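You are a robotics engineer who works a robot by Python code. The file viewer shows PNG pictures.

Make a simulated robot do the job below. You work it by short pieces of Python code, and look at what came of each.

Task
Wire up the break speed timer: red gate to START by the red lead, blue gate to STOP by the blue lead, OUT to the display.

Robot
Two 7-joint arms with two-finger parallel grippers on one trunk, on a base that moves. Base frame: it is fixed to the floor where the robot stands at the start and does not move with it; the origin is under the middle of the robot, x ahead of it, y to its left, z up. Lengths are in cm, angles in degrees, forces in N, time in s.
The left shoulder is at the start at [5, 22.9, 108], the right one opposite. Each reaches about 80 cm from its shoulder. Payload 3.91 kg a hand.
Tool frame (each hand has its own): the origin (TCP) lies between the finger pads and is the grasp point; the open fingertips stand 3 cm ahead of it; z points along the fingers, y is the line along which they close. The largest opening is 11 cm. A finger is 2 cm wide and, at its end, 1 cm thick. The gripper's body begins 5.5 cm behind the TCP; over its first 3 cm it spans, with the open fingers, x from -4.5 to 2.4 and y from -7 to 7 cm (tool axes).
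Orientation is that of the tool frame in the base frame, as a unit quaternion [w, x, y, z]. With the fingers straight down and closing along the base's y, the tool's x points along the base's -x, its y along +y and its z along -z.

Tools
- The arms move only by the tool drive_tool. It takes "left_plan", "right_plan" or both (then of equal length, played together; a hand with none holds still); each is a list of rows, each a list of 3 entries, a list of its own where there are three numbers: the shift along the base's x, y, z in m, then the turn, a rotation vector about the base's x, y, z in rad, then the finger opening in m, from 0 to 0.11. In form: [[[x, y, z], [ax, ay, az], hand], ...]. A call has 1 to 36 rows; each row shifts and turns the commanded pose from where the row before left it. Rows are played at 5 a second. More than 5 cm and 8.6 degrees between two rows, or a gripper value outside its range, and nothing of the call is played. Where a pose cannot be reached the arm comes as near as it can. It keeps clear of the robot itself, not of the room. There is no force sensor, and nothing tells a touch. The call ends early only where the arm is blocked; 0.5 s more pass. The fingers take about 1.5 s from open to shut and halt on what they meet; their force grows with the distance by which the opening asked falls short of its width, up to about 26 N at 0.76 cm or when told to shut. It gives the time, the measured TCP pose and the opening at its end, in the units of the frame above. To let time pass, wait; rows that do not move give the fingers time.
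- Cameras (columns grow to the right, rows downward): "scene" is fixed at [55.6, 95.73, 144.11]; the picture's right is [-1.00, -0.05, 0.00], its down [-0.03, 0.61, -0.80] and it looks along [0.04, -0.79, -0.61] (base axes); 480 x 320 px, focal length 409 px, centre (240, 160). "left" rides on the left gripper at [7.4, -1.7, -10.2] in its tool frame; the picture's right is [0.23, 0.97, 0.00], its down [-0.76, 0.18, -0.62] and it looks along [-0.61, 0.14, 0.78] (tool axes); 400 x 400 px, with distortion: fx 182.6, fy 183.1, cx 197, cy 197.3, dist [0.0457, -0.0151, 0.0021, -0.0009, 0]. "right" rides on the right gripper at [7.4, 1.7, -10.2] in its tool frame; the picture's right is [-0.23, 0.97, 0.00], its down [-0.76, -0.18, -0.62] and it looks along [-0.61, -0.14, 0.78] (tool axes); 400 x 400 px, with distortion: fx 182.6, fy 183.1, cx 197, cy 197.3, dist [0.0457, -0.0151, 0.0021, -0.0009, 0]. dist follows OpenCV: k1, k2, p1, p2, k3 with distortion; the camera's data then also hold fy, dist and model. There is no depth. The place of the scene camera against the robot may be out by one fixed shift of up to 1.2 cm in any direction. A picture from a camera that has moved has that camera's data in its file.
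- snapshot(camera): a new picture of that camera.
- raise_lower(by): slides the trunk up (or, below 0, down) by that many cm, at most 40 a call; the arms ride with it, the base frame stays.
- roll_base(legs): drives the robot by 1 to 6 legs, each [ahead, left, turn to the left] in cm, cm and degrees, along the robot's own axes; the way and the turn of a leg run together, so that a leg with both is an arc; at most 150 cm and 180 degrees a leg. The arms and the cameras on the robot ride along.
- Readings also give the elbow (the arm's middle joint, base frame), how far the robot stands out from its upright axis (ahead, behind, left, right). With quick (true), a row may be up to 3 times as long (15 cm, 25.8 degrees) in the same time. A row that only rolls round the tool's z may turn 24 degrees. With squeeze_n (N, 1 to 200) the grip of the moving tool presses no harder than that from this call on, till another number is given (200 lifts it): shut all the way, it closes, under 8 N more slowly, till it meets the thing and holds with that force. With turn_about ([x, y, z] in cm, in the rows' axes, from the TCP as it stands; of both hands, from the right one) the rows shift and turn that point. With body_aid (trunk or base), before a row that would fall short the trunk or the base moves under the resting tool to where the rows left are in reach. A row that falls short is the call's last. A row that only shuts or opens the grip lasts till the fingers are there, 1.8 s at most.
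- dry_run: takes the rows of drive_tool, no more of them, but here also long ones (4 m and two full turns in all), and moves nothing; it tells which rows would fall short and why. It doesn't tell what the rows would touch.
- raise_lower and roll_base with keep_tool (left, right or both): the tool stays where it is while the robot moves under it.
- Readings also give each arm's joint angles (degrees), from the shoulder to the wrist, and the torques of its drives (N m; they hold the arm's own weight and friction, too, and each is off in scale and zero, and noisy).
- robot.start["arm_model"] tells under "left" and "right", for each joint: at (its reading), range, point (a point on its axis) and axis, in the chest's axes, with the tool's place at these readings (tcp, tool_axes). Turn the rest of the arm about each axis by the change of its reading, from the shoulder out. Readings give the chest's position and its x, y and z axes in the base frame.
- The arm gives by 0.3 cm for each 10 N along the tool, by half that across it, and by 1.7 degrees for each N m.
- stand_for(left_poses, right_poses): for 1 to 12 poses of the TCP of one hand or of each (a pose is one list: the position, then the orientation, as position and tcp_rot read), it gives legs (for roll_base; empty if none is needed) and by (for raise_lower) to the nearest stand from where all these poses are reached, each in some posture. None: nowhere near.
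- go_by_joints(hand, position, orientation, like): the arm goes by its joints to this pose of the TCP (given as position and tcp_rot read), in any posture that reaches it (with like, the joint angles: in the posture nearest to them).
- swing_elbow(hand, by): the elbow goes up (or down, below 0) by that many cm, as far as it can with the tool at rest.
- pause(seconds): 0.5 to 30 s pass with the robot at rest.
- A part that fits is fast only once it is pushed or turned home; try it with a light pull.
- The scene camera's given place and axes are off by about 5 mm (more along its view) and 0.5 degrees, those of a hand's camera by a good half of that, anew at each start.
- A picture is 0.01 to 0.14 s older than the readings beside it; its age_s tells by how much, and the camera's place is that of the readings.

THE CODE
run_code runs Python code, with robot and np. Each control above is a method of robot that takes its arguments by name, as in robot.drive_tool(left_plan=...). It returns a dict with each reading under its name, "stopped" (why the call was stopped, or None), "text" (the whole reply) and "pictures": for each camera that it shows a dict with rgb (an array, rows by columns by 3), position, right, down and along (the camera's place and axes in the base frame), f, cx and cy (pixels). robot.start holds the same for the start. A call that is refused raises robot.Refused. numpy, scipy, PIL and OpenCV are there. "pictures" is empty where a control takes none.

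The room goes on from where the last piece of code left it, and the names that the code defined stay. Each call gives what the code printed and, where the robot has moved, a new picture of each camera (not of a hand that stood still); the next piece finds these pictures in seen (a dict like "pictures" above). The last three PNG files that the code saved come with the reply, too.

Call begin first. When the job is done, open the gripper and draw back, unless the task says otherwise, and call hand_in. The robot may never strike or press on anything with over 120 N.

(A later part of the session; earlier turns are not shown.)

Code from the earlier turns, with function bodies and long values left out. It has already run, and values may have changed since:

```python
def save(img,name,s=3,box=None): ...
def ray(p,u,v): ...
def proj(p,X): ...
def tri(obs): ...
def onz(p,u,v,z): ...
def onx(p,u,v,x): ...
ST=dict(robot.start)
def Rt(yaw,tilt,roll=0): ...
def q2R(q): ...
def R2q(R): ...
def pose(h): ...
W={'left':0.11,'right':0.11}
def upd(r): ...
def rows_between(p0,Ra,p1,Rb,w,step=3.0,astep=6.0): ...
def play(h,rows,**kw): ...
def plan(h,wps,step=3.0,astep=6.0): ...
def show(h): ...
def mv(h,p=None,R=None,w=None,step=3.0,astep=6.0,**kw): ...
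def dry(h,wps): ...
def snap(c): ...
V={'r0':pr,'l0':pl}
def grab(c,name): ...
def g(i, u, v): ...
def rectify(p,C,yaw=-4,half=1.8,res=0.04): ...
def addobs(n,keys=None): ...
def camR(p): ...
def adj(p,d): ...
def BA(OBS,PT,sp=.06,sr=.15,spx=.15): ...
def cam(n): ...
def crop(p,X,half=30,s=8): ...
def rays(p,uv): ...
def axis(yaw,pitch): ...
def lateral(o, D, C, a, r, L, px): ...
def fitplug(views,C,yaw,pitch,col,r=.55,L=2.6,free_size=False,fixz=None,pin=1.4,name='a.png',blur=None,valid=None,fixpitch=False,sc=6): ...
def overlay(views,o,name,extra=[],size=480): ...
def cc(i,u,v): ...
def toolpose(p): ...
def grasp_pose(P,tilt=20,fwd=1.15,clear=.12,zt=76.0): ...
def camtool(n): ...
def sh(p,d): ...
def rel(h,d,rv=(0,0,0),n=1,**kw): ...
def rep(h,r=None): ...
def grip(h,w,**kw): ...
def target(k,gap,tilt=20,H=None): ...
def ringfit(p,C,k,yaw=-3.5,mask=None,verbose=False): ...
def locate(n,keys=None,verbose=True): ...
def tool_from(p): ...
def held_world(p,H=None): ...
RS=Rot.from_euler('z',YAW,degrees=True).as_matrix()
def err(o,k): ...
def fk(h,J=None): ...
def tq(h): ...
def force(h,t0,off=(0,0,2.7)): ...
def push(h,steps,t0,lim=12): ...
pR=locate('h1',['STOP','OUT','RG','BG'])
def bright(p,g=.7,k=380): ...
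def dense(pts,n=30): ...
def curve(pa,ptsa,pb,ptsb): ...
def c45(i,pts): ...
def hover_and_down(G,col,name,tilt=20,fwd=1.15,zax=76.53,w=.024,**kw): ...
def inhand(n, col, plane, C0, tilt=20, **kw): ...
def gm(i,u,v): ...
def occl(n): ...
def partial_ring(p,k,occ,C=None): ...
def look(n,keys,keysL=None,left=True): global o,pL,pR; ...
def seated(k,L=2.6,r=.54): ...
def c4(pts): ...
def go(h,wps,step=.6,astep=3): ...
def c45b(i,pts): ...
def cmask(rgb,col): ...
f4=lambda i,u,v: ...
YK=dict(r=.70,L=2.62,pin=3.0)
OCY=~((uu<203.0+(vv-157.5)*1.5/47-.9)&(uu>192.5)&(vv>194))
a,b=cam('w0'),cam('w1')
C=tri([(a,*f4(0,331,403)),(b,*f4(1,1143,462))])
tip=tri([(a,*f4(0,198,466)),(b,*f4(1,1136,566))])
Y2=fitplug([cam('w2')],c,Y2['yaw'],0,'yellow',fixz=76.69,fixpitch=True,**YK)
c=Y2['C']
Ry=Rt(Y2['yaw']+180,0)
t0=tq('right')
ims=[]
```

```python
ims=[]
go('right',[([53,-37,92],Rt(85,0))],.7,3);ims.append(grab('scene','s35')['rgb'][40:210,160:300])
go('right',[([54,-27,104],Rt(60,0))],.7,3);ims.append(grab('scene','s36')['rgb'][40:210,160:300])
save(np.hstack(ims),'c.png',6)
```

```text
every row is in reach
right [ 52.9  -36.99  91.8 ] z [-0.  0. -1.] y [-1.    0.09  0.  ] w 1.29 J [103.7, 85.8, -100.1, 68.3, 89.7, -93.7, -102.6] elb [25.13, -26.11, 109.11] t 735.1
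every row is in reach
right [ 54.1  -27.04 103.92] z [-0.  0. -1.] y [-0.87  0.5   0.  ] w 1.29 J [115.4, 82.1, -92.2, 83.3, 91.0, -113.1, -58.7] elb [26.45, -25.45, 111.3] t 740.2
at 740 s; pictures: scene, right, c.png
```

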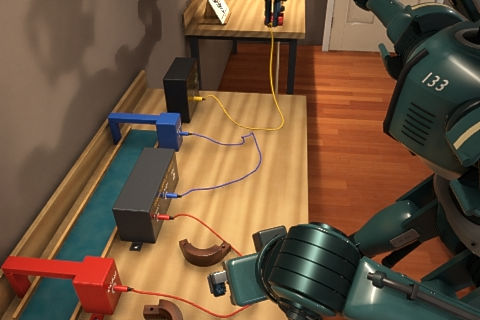

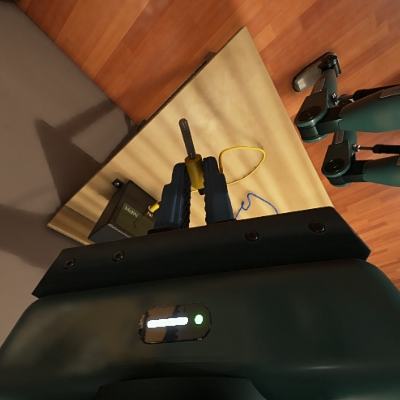

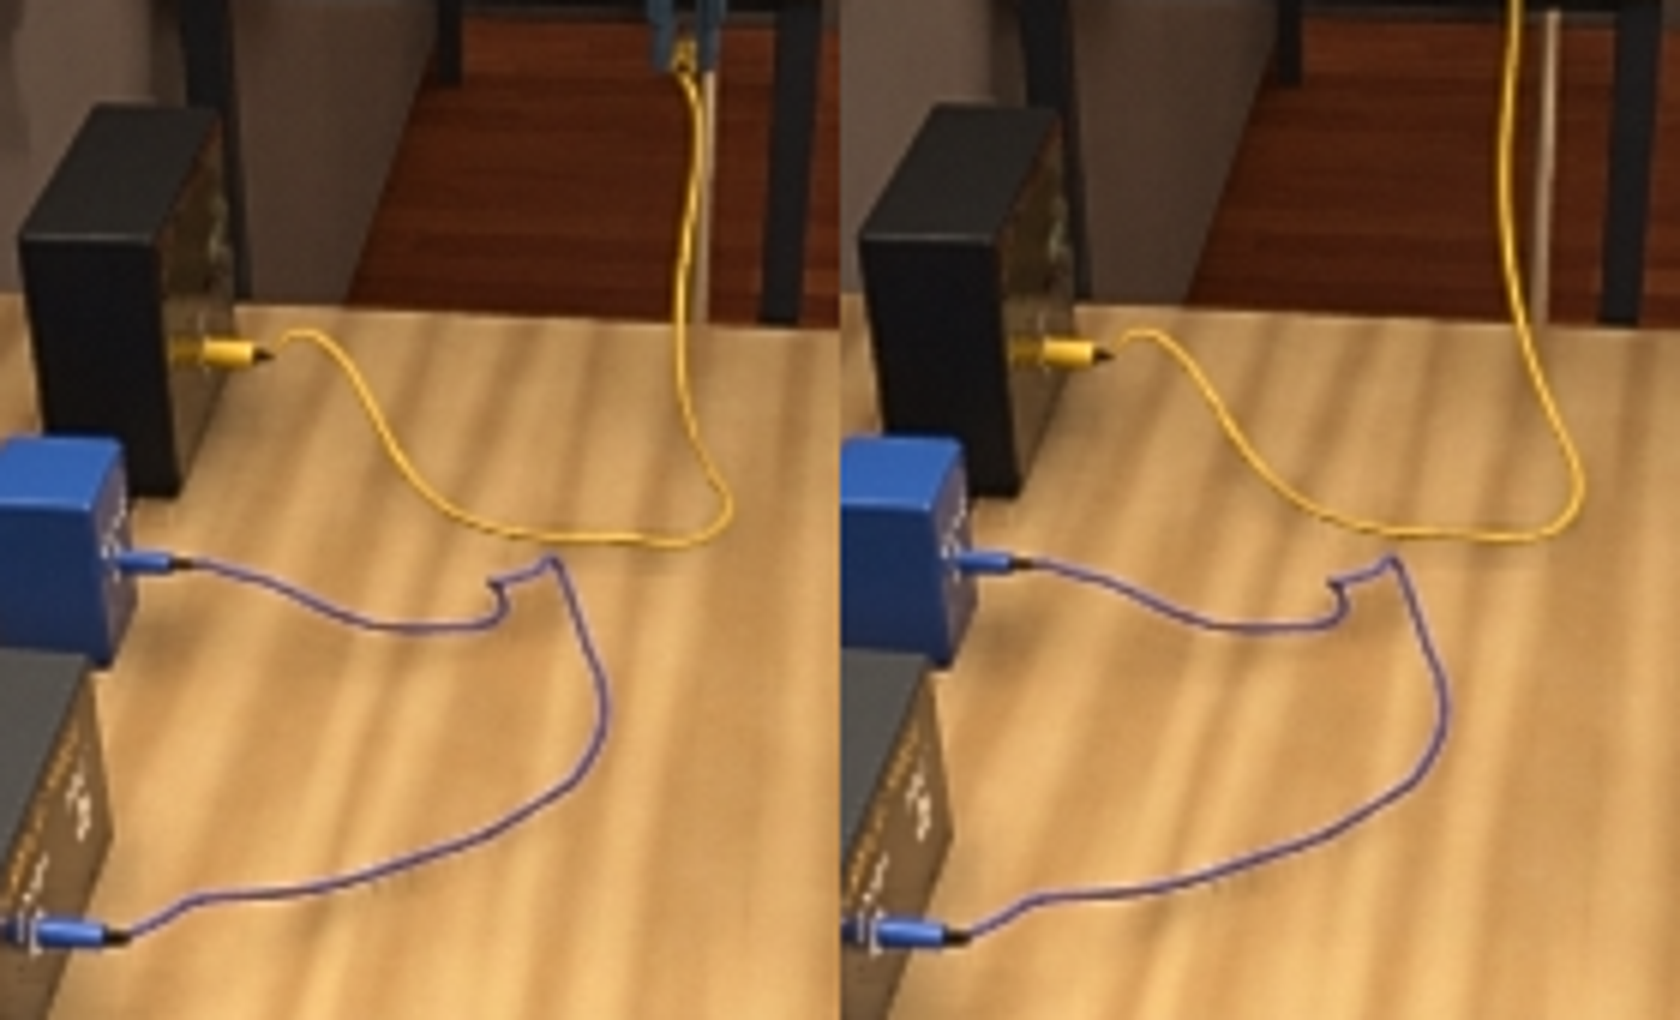

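```python
wps=[([56,-15,104],Rt(20,0)),([58,0,106],Rt(-20,0)),([58,14,102],Rt(-50,0)),([58,26,90],Rt(-65,0)),([58,28,82],Rt(-65,0))]
go('right',wps,.8,3)
grab('scene','s37');save(V['s37']['rgb'][80:260,140:320],'c.png',5)
```

```text
every row is in reach
right [57.99 28.   81.71] z [ 0. -0. -1.] y [ 0.91  0.42 -0.  ] w 1.29 J [96.7, 11.1, -111.1, 94.3, 95.3, -70.1, 145.9] elb [51.8, 0.43, 110.86] t 759.1
at 759 s; pictures: scene, right, c.png
```

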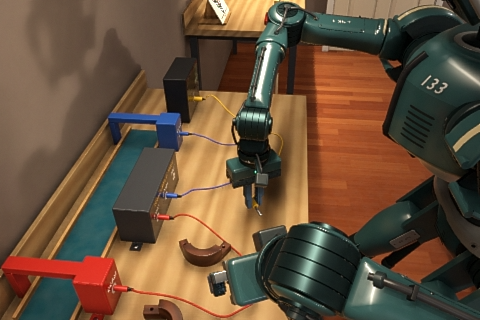

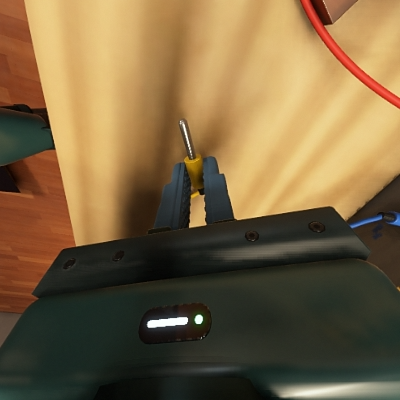

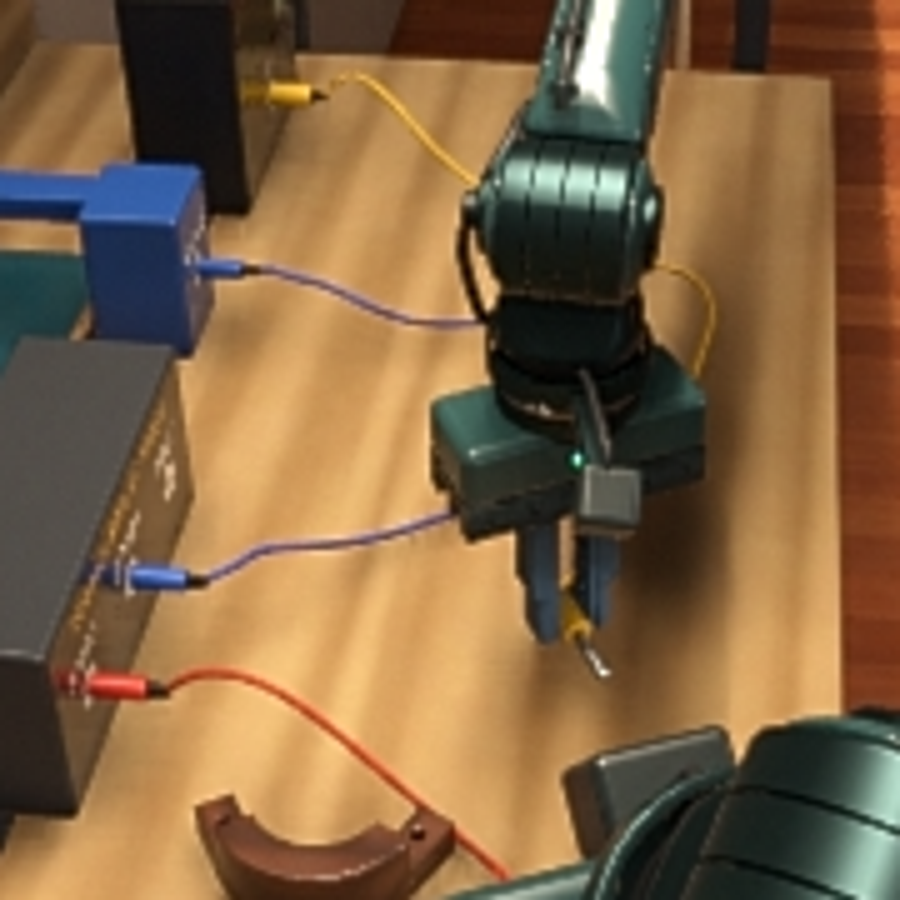

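```python
t0=tq('right');go('right',[([58,29,79.35],Rt(-65,0))],.4,3);print(force('right',t0))
grip('right',.02);upd(robot.pause(seconds=1));grab('right','x0')
grip('right',.028);upd(robot.pause(seconds=1));grab('right','x1')
go('right',[([58,29,85],Rt(-65,0))],1.5,6);grab('right','x2')
go('right',[([58,28,88],Rt(20,5)),([58,28,86],Rt(70,12))],1.5,6);grab('right','x3')
save(np.hstack([V[n]['rgb'][60:220,120:280] for n in('x0','x1','x2','x3')]),'b.png',2.5)
grab('scene','s38');save(V['s38']['rgb'][80:260,140:320],'c.png',5)
```

```text
every row is in reach
right [58.06 29.07 79.39] z [ 0. -0. -1.] y [ 0.91  0.42 -0.  ] w 1.29 J [94.4, 8.6, -112.7, 91.7, 93.8, -68.1, 146.4] elb [51.94, 1.84, 109.78] t 761.0
[-0.61  0.21 -0.1 ]
[58.05 29.09 79.39]  [11.3  -0.06  5.94 -0.1  -0.04  0.22 -0.06] 2.0
[58.06 29.08 79.39]  [11.04 -0.31  5.96 -0.16 -0.01  0.21 -0.08] 2.84
every row is in reach
right [58.04 29.01 85.17] z [-0.    0.01 -1.  ] y [0.91 0.43 0.  ] w 2.84 J [99.1, 10.6, -108.7, 94.3, 98.1, -72.3, 145.7] elb [51.25, 1.15, 112.67] t 766.4
every row is in reach
right [57.86 27.96 86.01] z [ 0.06  0.2  -0.98] y [-0.94  0.34  0.01] w 2.84 J [96.3, 21.1, -103.6, 103.7, 91.1, -65.6, 12.3] elb [50.46, -4.52, 110.89] t 771.7
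at 772 s; pictures: scene, right, b.png, c.png
```

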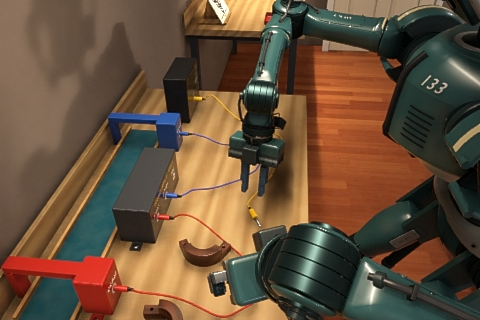

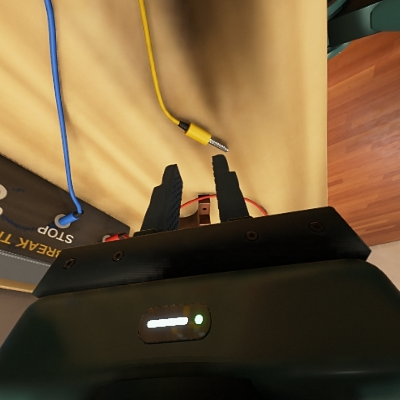

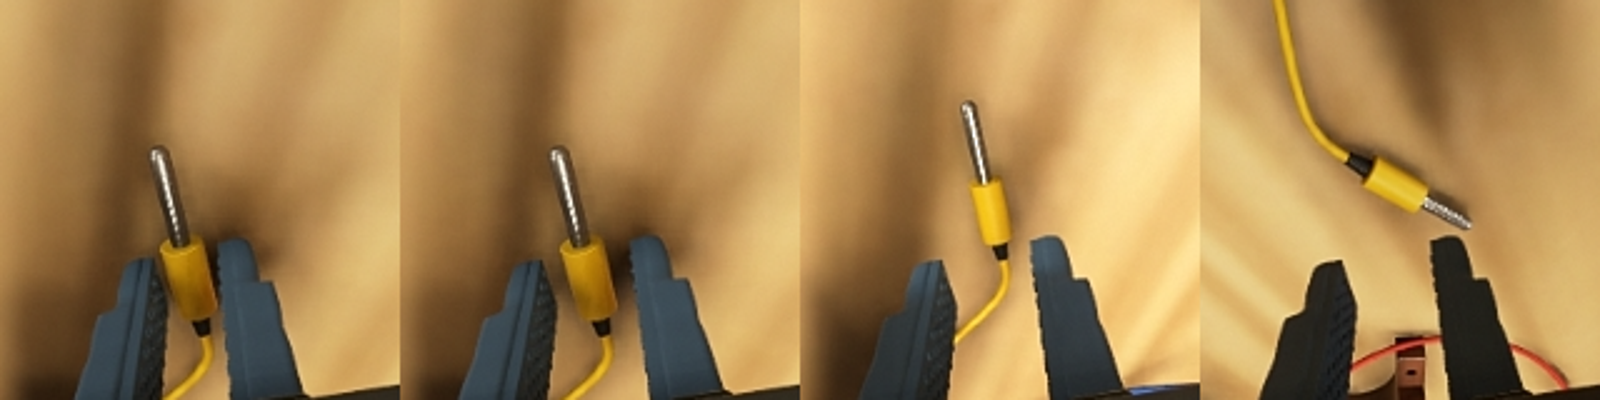

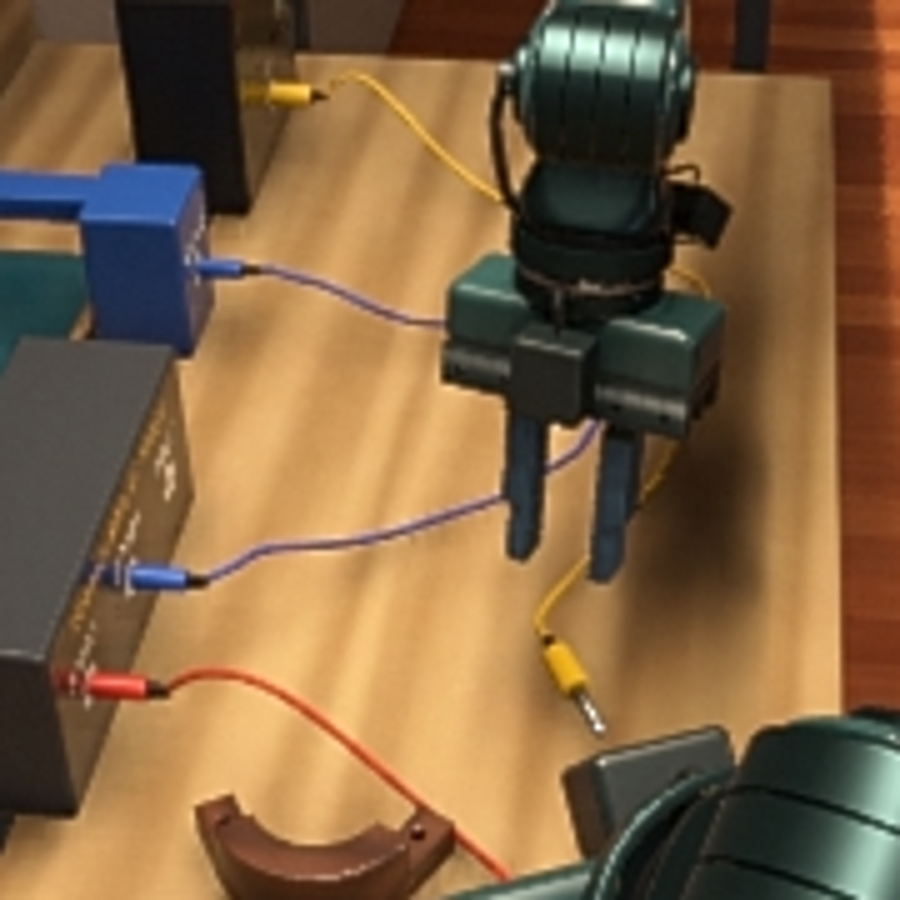

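```python
Y2=fitplug([cam('x2'),cam('x3')],onz(cam('x3'),198,134,76.69),115,0,'yellow',fixz=76.69,fixpitch=True,name='b.png',**YK)
gp,gR=grasp_pose(Y2,28,1.5);tp,tR=target('OUT',1.0,28)
dry('right',[(gp+[0,0,5],gR),(gp,gR),(gp+[0,0,8],gR),([64,22,88],Rt(45,28)),(tp,tR),(tp+[5,0,0],tR)])
go('right',[(gp+[0,0,5],gR)],2,6)
G=hover_and_down(Y2,'yellow','x4',tilt=28,fwd=1.5,zax=76.69,w=.028,**YK)
```

```text
{'C': [57.86, 29.19, 76.69], 'a': [-0.41, 0.91, 0.0], 'r': 0.7, 'L': 2.62, 'yaw': 114.32, 'pitch': 0, 'tip': [56.08, 33.12, 76.69], 'pin': 3.0}
every row is in reach
every row is in reach
right [58.56 27.91 84.16] z [-0.19  0.43 -0.88] y [-0.91 -0.41  0.  ] w 2.84 J [84.7, 26.1, -96.0, 94.1, 106.6, -63.5, -52.6] elb [49.58, -7.21, 105.63] t 773.6
right [58.38 27.8  81.27] z [-0.19  0.43 -0.88] y [-0.91 -0.41 -0.  ] w 2.84 J [81.5, 25.8, -97.2, 92.9, 104.1, -61.4, -53.7] elb [49.68, -7.14, 103.82] t 774.3
{'C': [57.99, 29.09, 76.69], 'a': [-0.39, 0.92, 0.0], 'r': 0.7, 'L': 2.62, 'yaw': 112.67, 'pitch': 0, 'tip': [56.33, 33.07, 76.69], 'pin': 3.0}
[58.43 27.87 81.22] [58.38 27.8  81.27] [58.57 27.71 79.18]
[-0.14 -0.47  1.08] [58.61, 27.52, 79.3]
[-0.1   0.12 -0.17] [58.63, 27.53, 79.12]
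cam-tcp [58.48 27.66 79.11]
{'C': [57.83, 28.99, 76.69], 'a': [-0.39, 0.92, 0.0], 'r': 0.7, 'L': 2.62, 'yaw': 112.91, 'pitch': 0, 'tip': [56.15, 32.96, 76.69], 'pin': 3.0}
in tool [-0.15  0.1   2.83] [-0.88  0.    0.48]
at 776 s; pictures: scene, right, b.png, a.png
```

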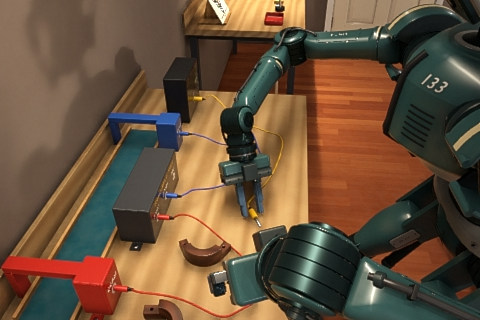

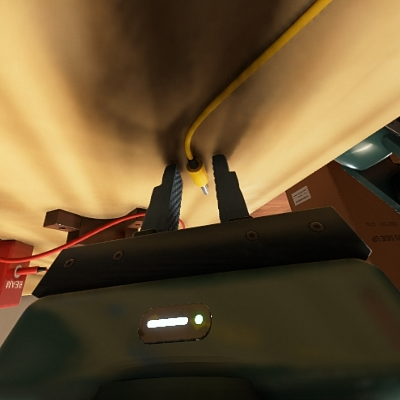

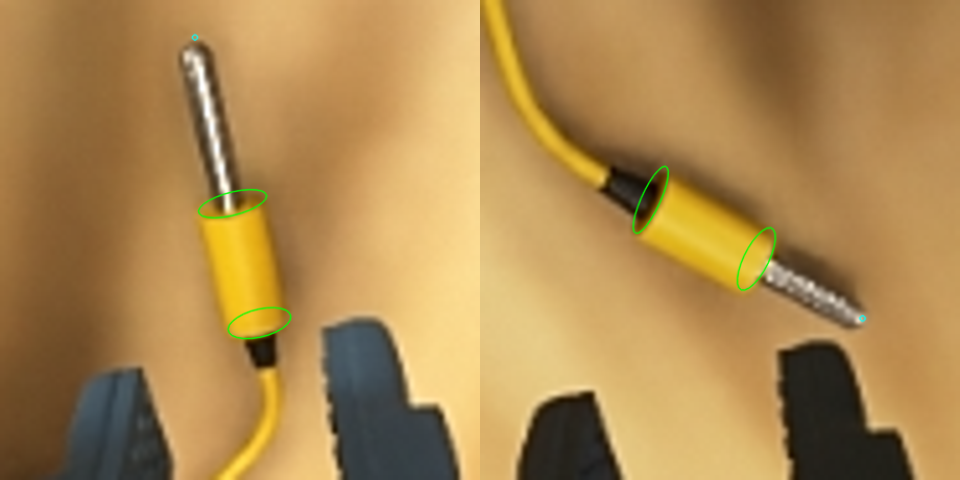

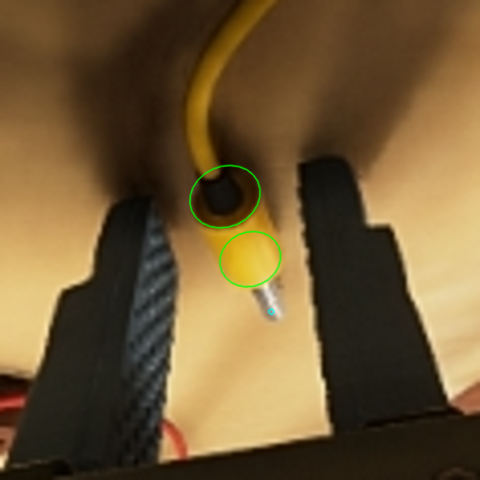

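```python
HELD=inhand('x4b','yellow',2.34,1.5,tilt=28,**YK);print(HELD)
grip('right',0.0,squeeze_n=8);grip('right',0.0,squeeze_n=200)
rel('right',[0,0,5],n=5);grab('right','x5')
save(np.hstack([V[n]['rgb'][135:205,165:235] for n in('v2','x4b','x5')]),'b.png',7)
KEY='OUT';tp,tR=target(KEY,1.0,28)
go('right',[([61,25,89],Rt(75,28)),([66,22,88],Rt(25,28)),(tp+[-1,0,3],tR),(tp,tR)],.8,3)
grab('scene','s39');save(V['s39']['rgb'][80:260,140:320],'c.png',5)
go('left',[([66,48,97],Rt(-70,40)),([70.5,37.5,90],Rt(-72,40))],2,5)
d=look('x6',['IN','BG'],['OUT']);P=partial_ring(pR,KEY,OCY)
```

```text
{'C': [1.32, 0.13, -2.34], 'a': [1.0, 0.01, 0.0], 'r': 0.7, 'L': 2.62, 'yaw': 0.53, 'pitch': 0, 'tip': [5.63, 0.17, -2.34], 'pin': 3.0}
{'C': array([-0.07,  0.1 ,  2.69]), 'a': array([-0.88,  0.  ,  0.47]), 'L': 2.62, 'r': 0.7, 'pin': 3.0}
[58.63 27.54 79.1 ]  [11.01 -0.83  6.38  1.36  0.34  0.42 -0.09] 1.34
[58.63 27.54 79.1 ]  [11.01 -0.52  6.49  1.49  0.29  0.42 -0.06] 1.26
every row is in reach
right [70.91 20.89 82.86] z [ 0.47 -0.03 -0.88] y [0.06 1.   0.  ] w 1.26 J [89.6, 22.0, -104.7, 92.2, 60.3, -69.4, 82.7] elb [50.49, -4.78, 107.36] t 790.2
every row is in reach
left [70.36 37.5  89.94] z [ 0.2  -0.61 -0.77] y [0.95 0.31 0.01] w 11.01 J [69.8, 40.2, -67.2, 90.8, 92.4, -63.6, -28.6] elb [44.57, 69.18, 100.23] t 794.1
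x6 []
x6l [('OUT', [0.0, 0.01, 0.03])]
  corr [-0.   -0.01 -0.    0.01 -0.   -0.  ] res [-0.01 -0.06]
OUT tip rel (depth,left,up) [-0.93 -0.11  0.01] yaw/pitch [-0.03 -0.08]
partial OUT offset(left,up) [-0.04  0.07] rms 7.0 530 [ 28.46 145.28]
at 794 s; pictures: scene, right, left, b.png, c.png, a.png
```

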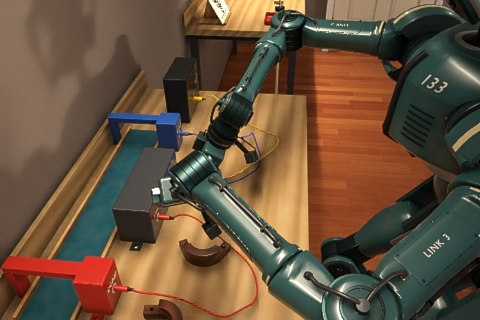

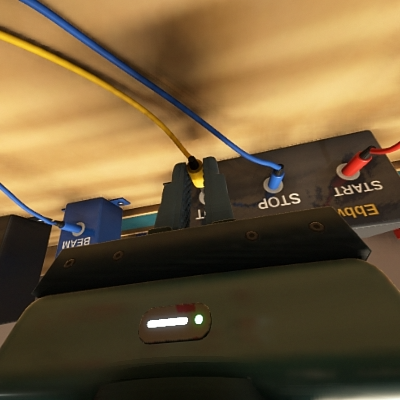

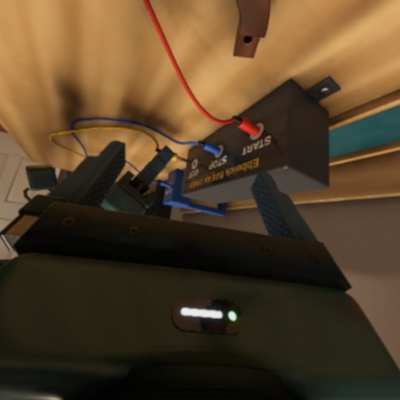

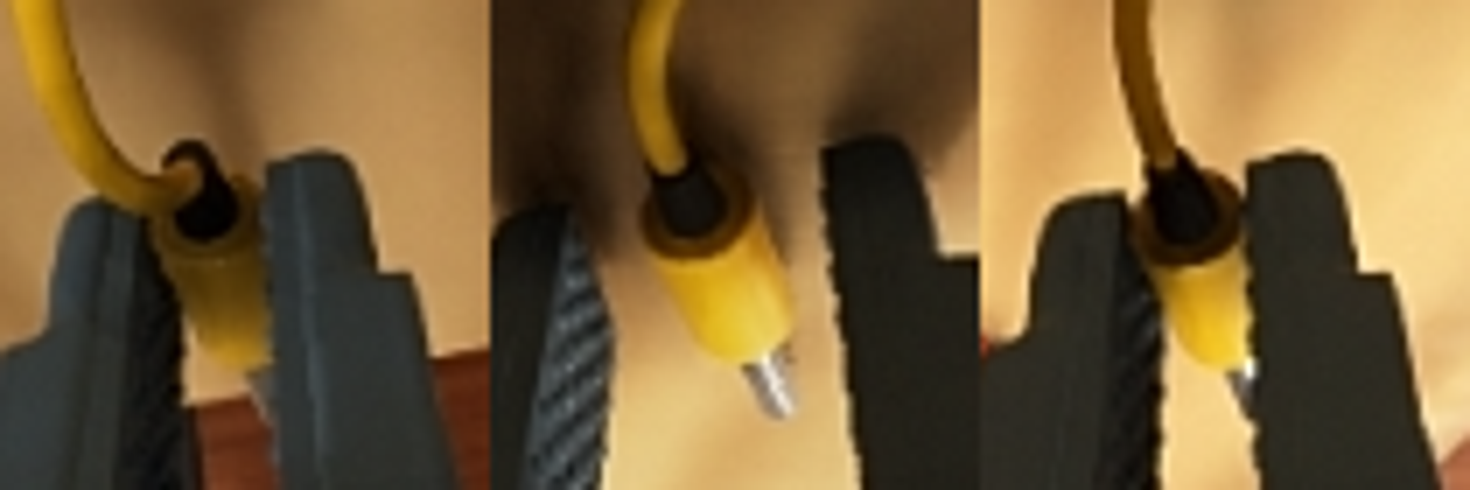

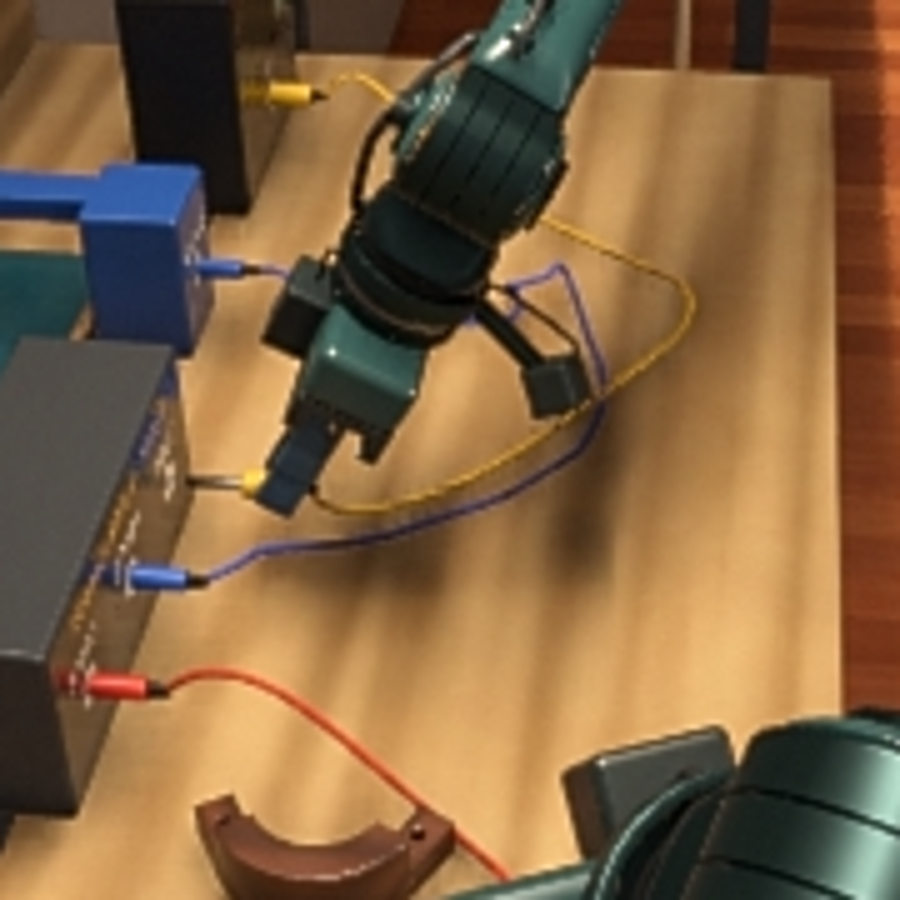

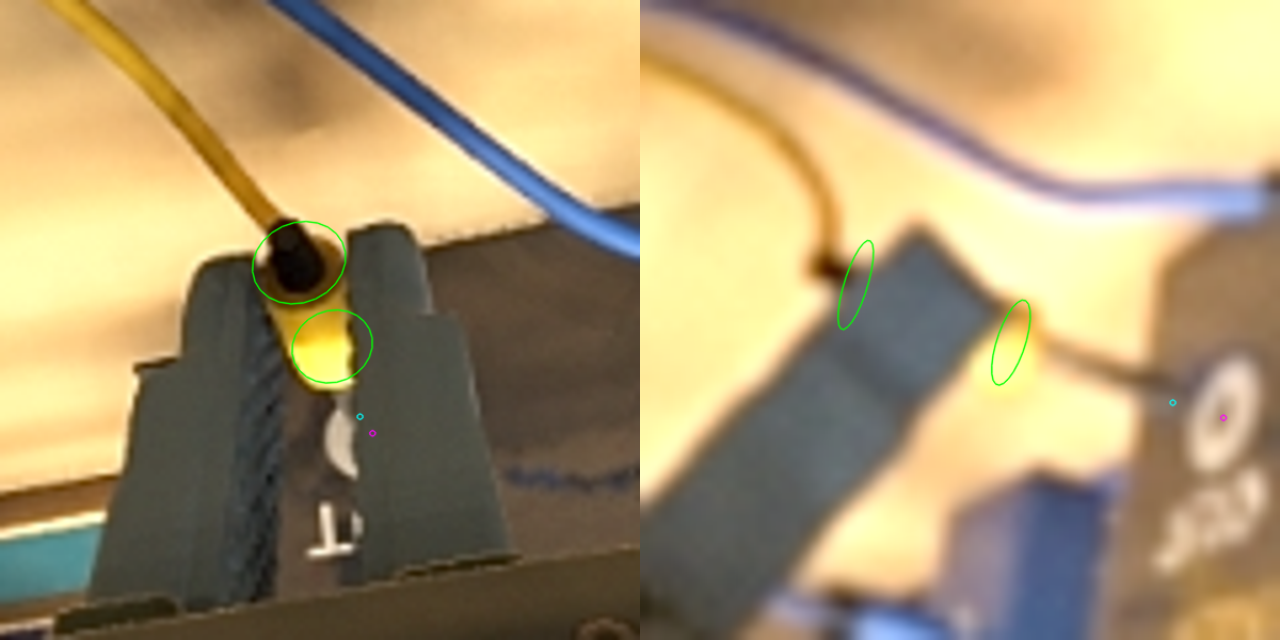

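```python
print(KEY)
rel('right',RS@np.array([.4,.07,.02])); t0=tq('right'); push('right',[.25,.2,.2,.2,.2,.2],t0,7); look('x7',['IN','BG'],['IN'])
```

```text
OUT
step 0.25 pos [-6.   -0.02  2.37] fk [-6.05 -0.16  2.48] F [-0.65  0.53  0.62]
step 0.2 pos [-5.74 -0.08  2.5 ] fk [-5.86 -0.13  2.49] F [ 0.04  0.51 -0.76]
step 0.2 pos [-5.56  0.01  2.39] fk [-5.62 -0.11  2.47] F [ 0.26  0.8  -0.37]
step 0.2 pos [-5.34 -0.09  2.42] fk [-5.46 -0.04  2.45] F [ 0.14  0.95 -0.21]
step 0.2 pos [-5.22 -0.11  2.41] fk [-5.17 -0.11  2.52] F [-0.1   1.08  0.15]
step 0.2 pos [-5.08 -0.13  2.4 ] fk [-5.1  -0.1   2.43] F [ 0.2   1.36 -0.46]
x7 []
x7l []
OUT tip rel (depth,left,up) [ 0.48 -0.08  0.06] yaw/pitch [-0.02 -0.06]
at 798 s; pictures: scene, right, a.png
```

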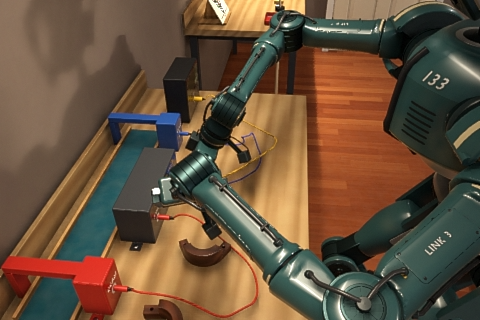

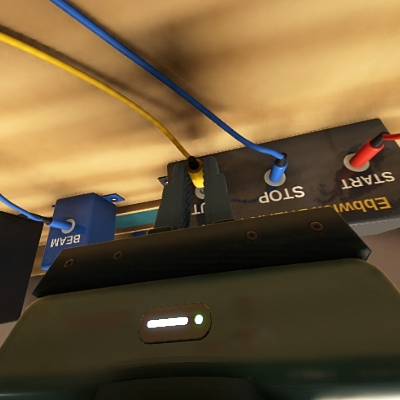

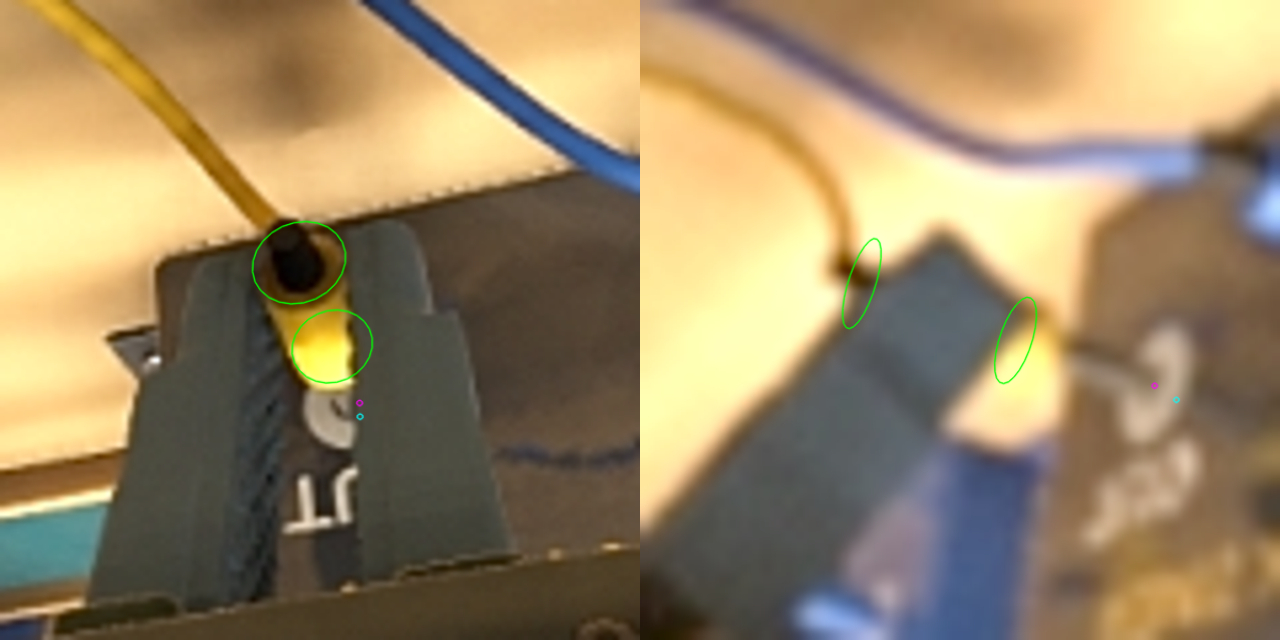

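```python
push('right',[.3]*5+[.2]*10,t0,18); look('x8',['IN','BG'],['IN'])
```

```text
step 0.3 pos [-4.64 -0.21  2.39] fk [-4.83 -0.1   2.46] F [ 2.04  1.44 -0.25]
step 0.3 pos [-4.48  0.03  2.46] fk [-4.57 -0.03  2.44] F [ 3.44  1.71 -0.87]
step 0.3 pos [-4.37 -0.11  2.42] fk [-4.19 -0.13  2.51] F [ 3.2   1.45 -0.68]
step 0.3 pos [-4.02 -0.05  2.43] fk [-4.04 -0.07  2.36] F [ 5.17  1.46 -0.98]
step 0.3 pos [-3.97 -0.07  2.41] fk [-3.96 -0.03  2.32] F [ 8.98  2.19 -1.6 ]
step 0.2 pos [-3.8  -0.04  2.51] fk [-3.86 -0.07  2.37] F [11.98  3.07 -1.97]
step 0.2 pos [-3.48 -0.06  2.33] fk [-3.48 -0.07  2.36] F [ 9.2   2.46 -1.86]
step 0.2 pos [-3.4   0.03  2.46] fk [-3.34 -0.02  2.34] F [ 9.22  2.87 -1.83]
step 0.2 pos [-3.07 -0.04  2.39] fk [-3.08  0.    2.41] F [ 9.59  2.97 -1.82]
step 0.2 pos [-2.9   0.03  2.41] fk [-2.87 -0.04  2.39] F [ 9.67  2.76 -2.21]
step 0.2 pos [-2.86  0.02  2.42] fk [-2.81 -0.07  2.42] F [12.3   3.23 -1.93]
step 0.2 pos [-2.85  0.03  2.43] fk [-2.84  0.02  2.45] F [17.32  4.29 -2.8 ]
limit
x8 []
x8l []
OUT tip rel (depth,left,up) [ 2.85 -0.01 -0.02] yaw/pitch [-0.25 -0.87]
at 804 s; pictures: scene, right, a.png
```

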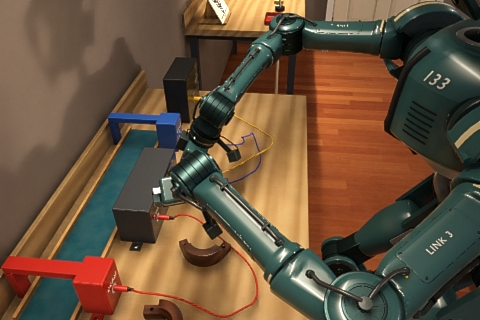

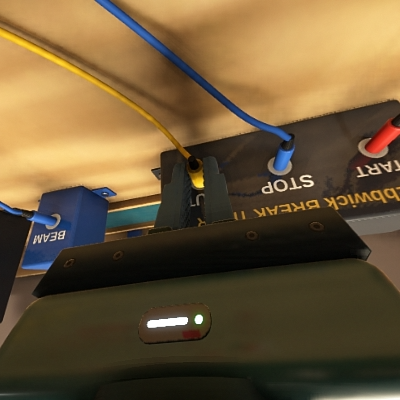

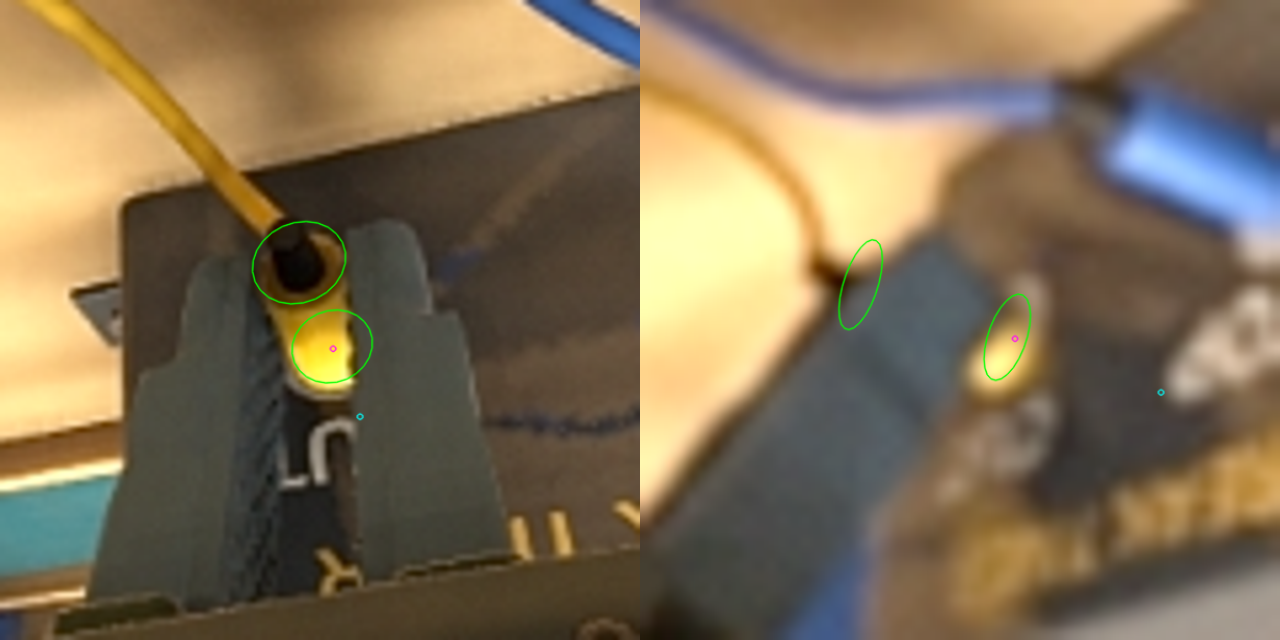

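```python
push('right',[-.4,-.3,-.15,-.14,.3,.3,.3,.1,-.55],t0,30); look('x9',['IN','BG'],['IN'])
```

```text
step -0.4 pos [-2.86  0.03  2.4 ] fk [-2.8  -0.1   2.52] F [10.1   2.78 -2.24]
step -0.3 pos [-2.87  0.02  2.37] fk [-2.85  0.14  2.27] F [ 3.26  1.54 -1.43]
step -0.15 pos [-2.88  0.02  2.37] fk [-2.83  0.13  2.3 ] F [-0.17  1.28  0.54]
step -0.14 pos [-2.84 -0.06  2.28] fk [-2.84  0.15  2.32] F [-4.22  1.46  0.65]
step 0.3 pos [-2.83 -0.07  2.31] fk [-2.77  0.03  2.36] F [0.98 1.01 1.42]
step 0.3 pos [-2.81 -0.06  2.33] fk [-2.75  0.02  2.25] F [ 8.6   2.48 -0.15]
step 0.3 pos [-2.94 -0.12  2.39] fk [-2.71 -0.    2.29] F [15.76  4.29 -1.79]
step 0.1 pos [-2.93 -0.11  2.39] fk [-2.75  0.01  2.24] F [18.49  4.13 -2.4 ]
step -0.55 pos [-2.95 -0.13  2.36] fk [-2.86  0.04  2.35] F [5.68 2.14 0.65]
x9 []
x9l []
OUT tip rel (depth,left,up) [ 2.72 -0.1   0.01] yaw/pitch [-0.17 -0.43]
at 808 s; pictures: scene, a.png
```

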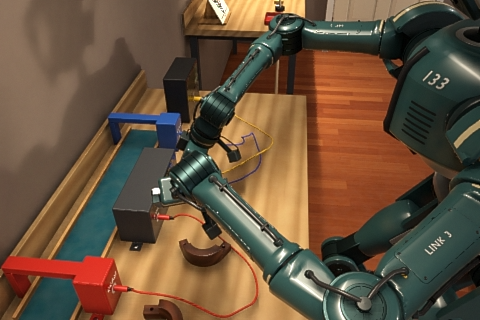

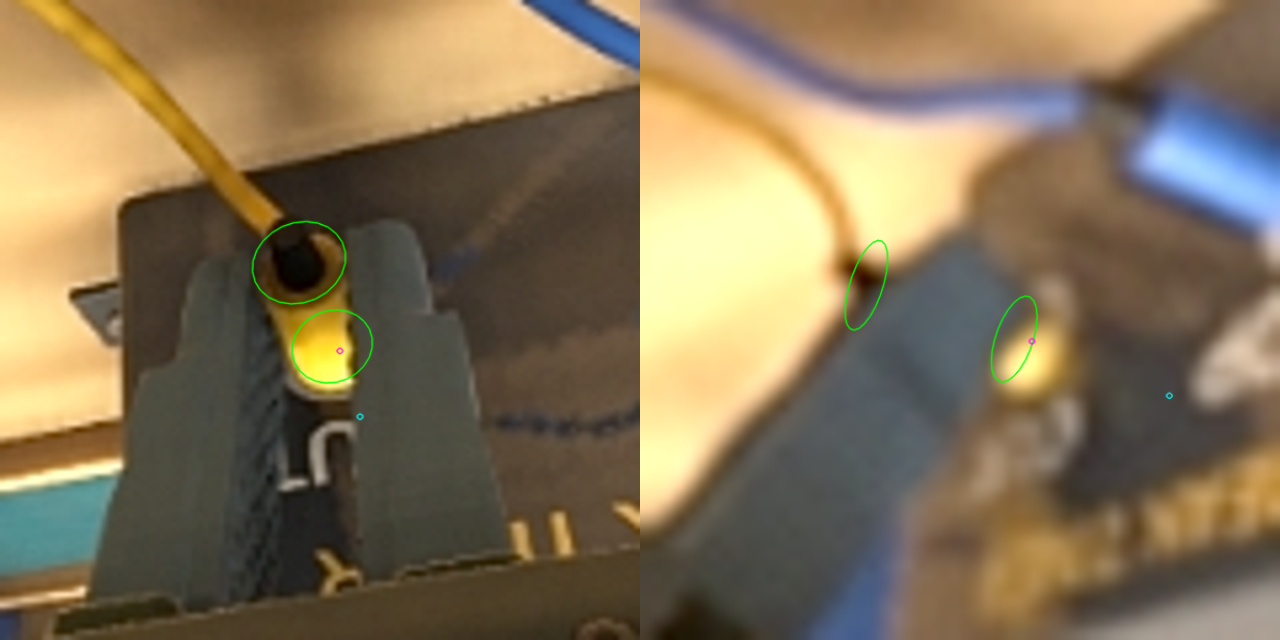

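```python
push('right',[-.15],t0,30)
grip('right',.028)
rel('right',[-.5,0,3],n=2); grab('right','xa'); grab('left','xal')
rel('right',[-3,0,6],n=3); grab('right','xb'); grab('left','xbl')
overlay([bright(cam(n),.8,300) for n in ['xa','xal','xb','xbl']],seated('OUT',2.62,.7),'a.png')
```

```text
step -0.15 pos [-2.96 -0.13  2.35] fk [-2.85  0.01  2.33] F [2.32 1.42 1.74]
[74.76 20.73 83.04]  [12.33 -0.29  6.27  0.2  -0.5   0.29 -0.05] 2.77
at 812 s; pictures: scene, right, a.png
```

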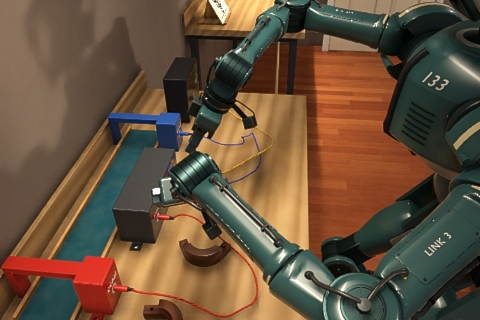

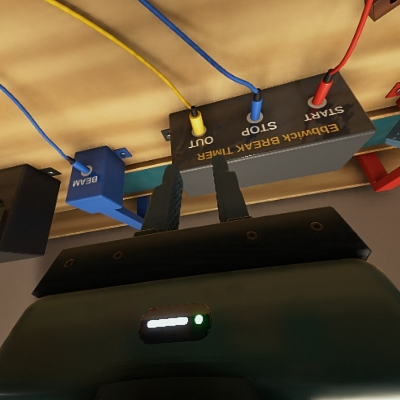

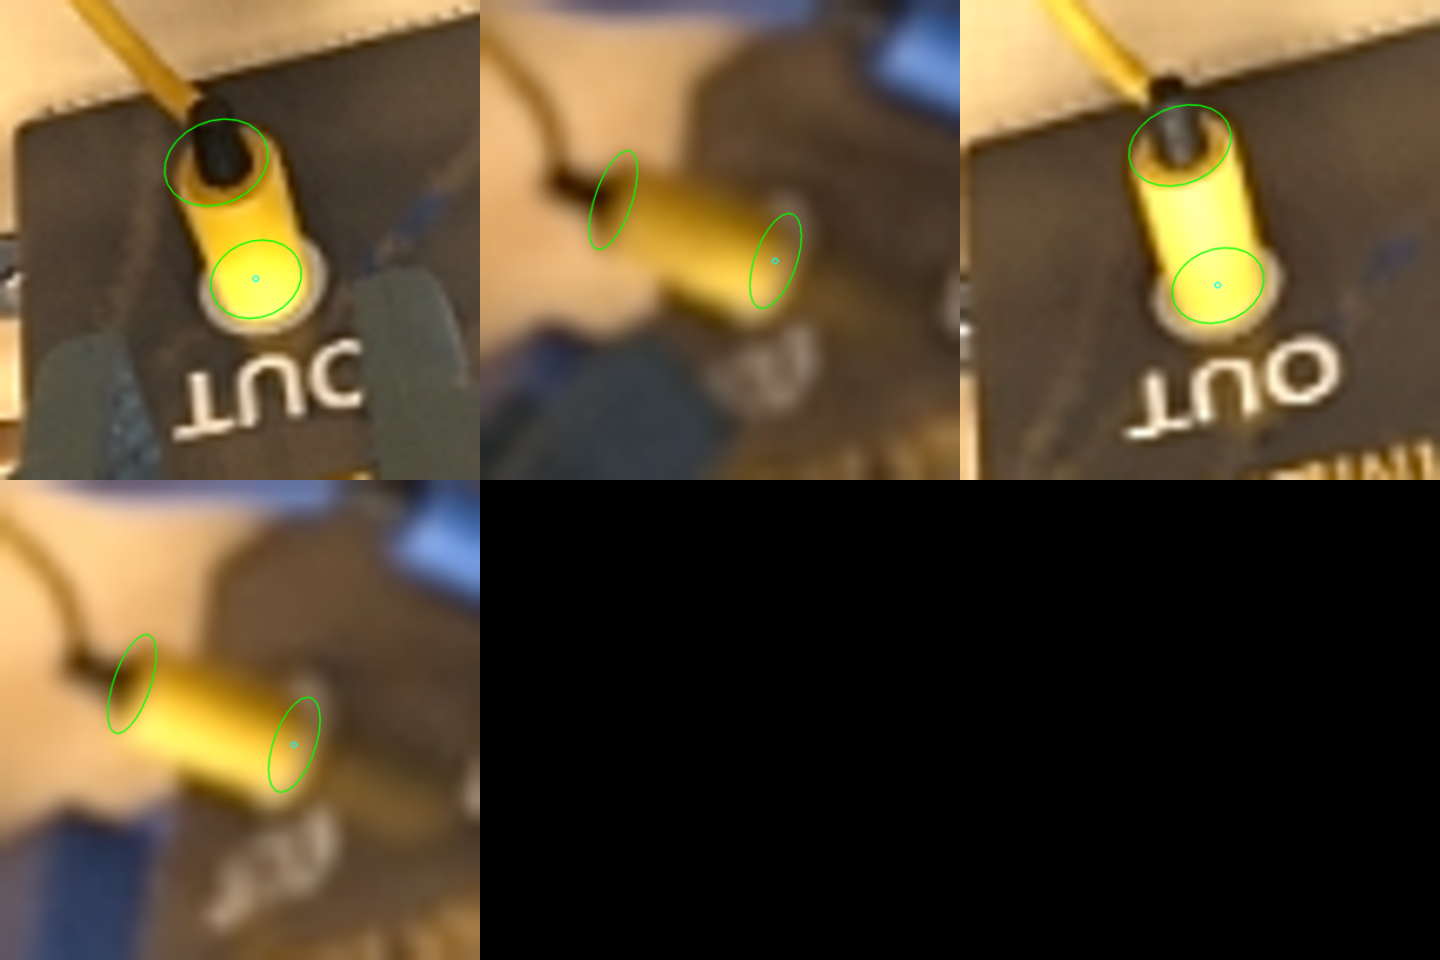

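```python
go('left',[([66,48,97],Rt(-70,40)),([56,64,102],Rt(-70,38))],2,5)
go('right',[([66,14,98],Rt(-3.5,28)),([60,-3,101],Rt(-3.5,28))],2,5)
grab('right','fr'); grab('left','fl'); grab('scene','fs')
print(list(V.keys())[:12])
save(V['fs']['rgb'] if isinstance(V['fs'],dict) else V['fs'],'a.png',3)
```

```text
every row is in reach
left [ 56.07  64.08 102.17] z [ 0.21 -0.58 -0.79] y [ 0.94  0.34 -0.  ] w 11.01 J [65.5, 88.0, -49.0, 104.4, 123.5, -82.4, -51.0] elb [24.25, 81.22, 108.93] t 815.5
every row is in reach
right [ 59.94  -3.09 101.04] z [ 0.47 -0.03 -0.88] y [ 0.06  1.   -0.  ] w 2.77 J [110.6, 72.7, -93.0, 123.0, 81.9, -84.1, 53.9] elb [31.43, -24.06, 111.6] t 819.1
['r0', 'l0', 'c0', 'c1', 'c2', 'c3', 'c4', 'c5', 'c6', 'c7', 'c8', 'd0']
at 819 s; pictures: scene, right, left, a.png
```

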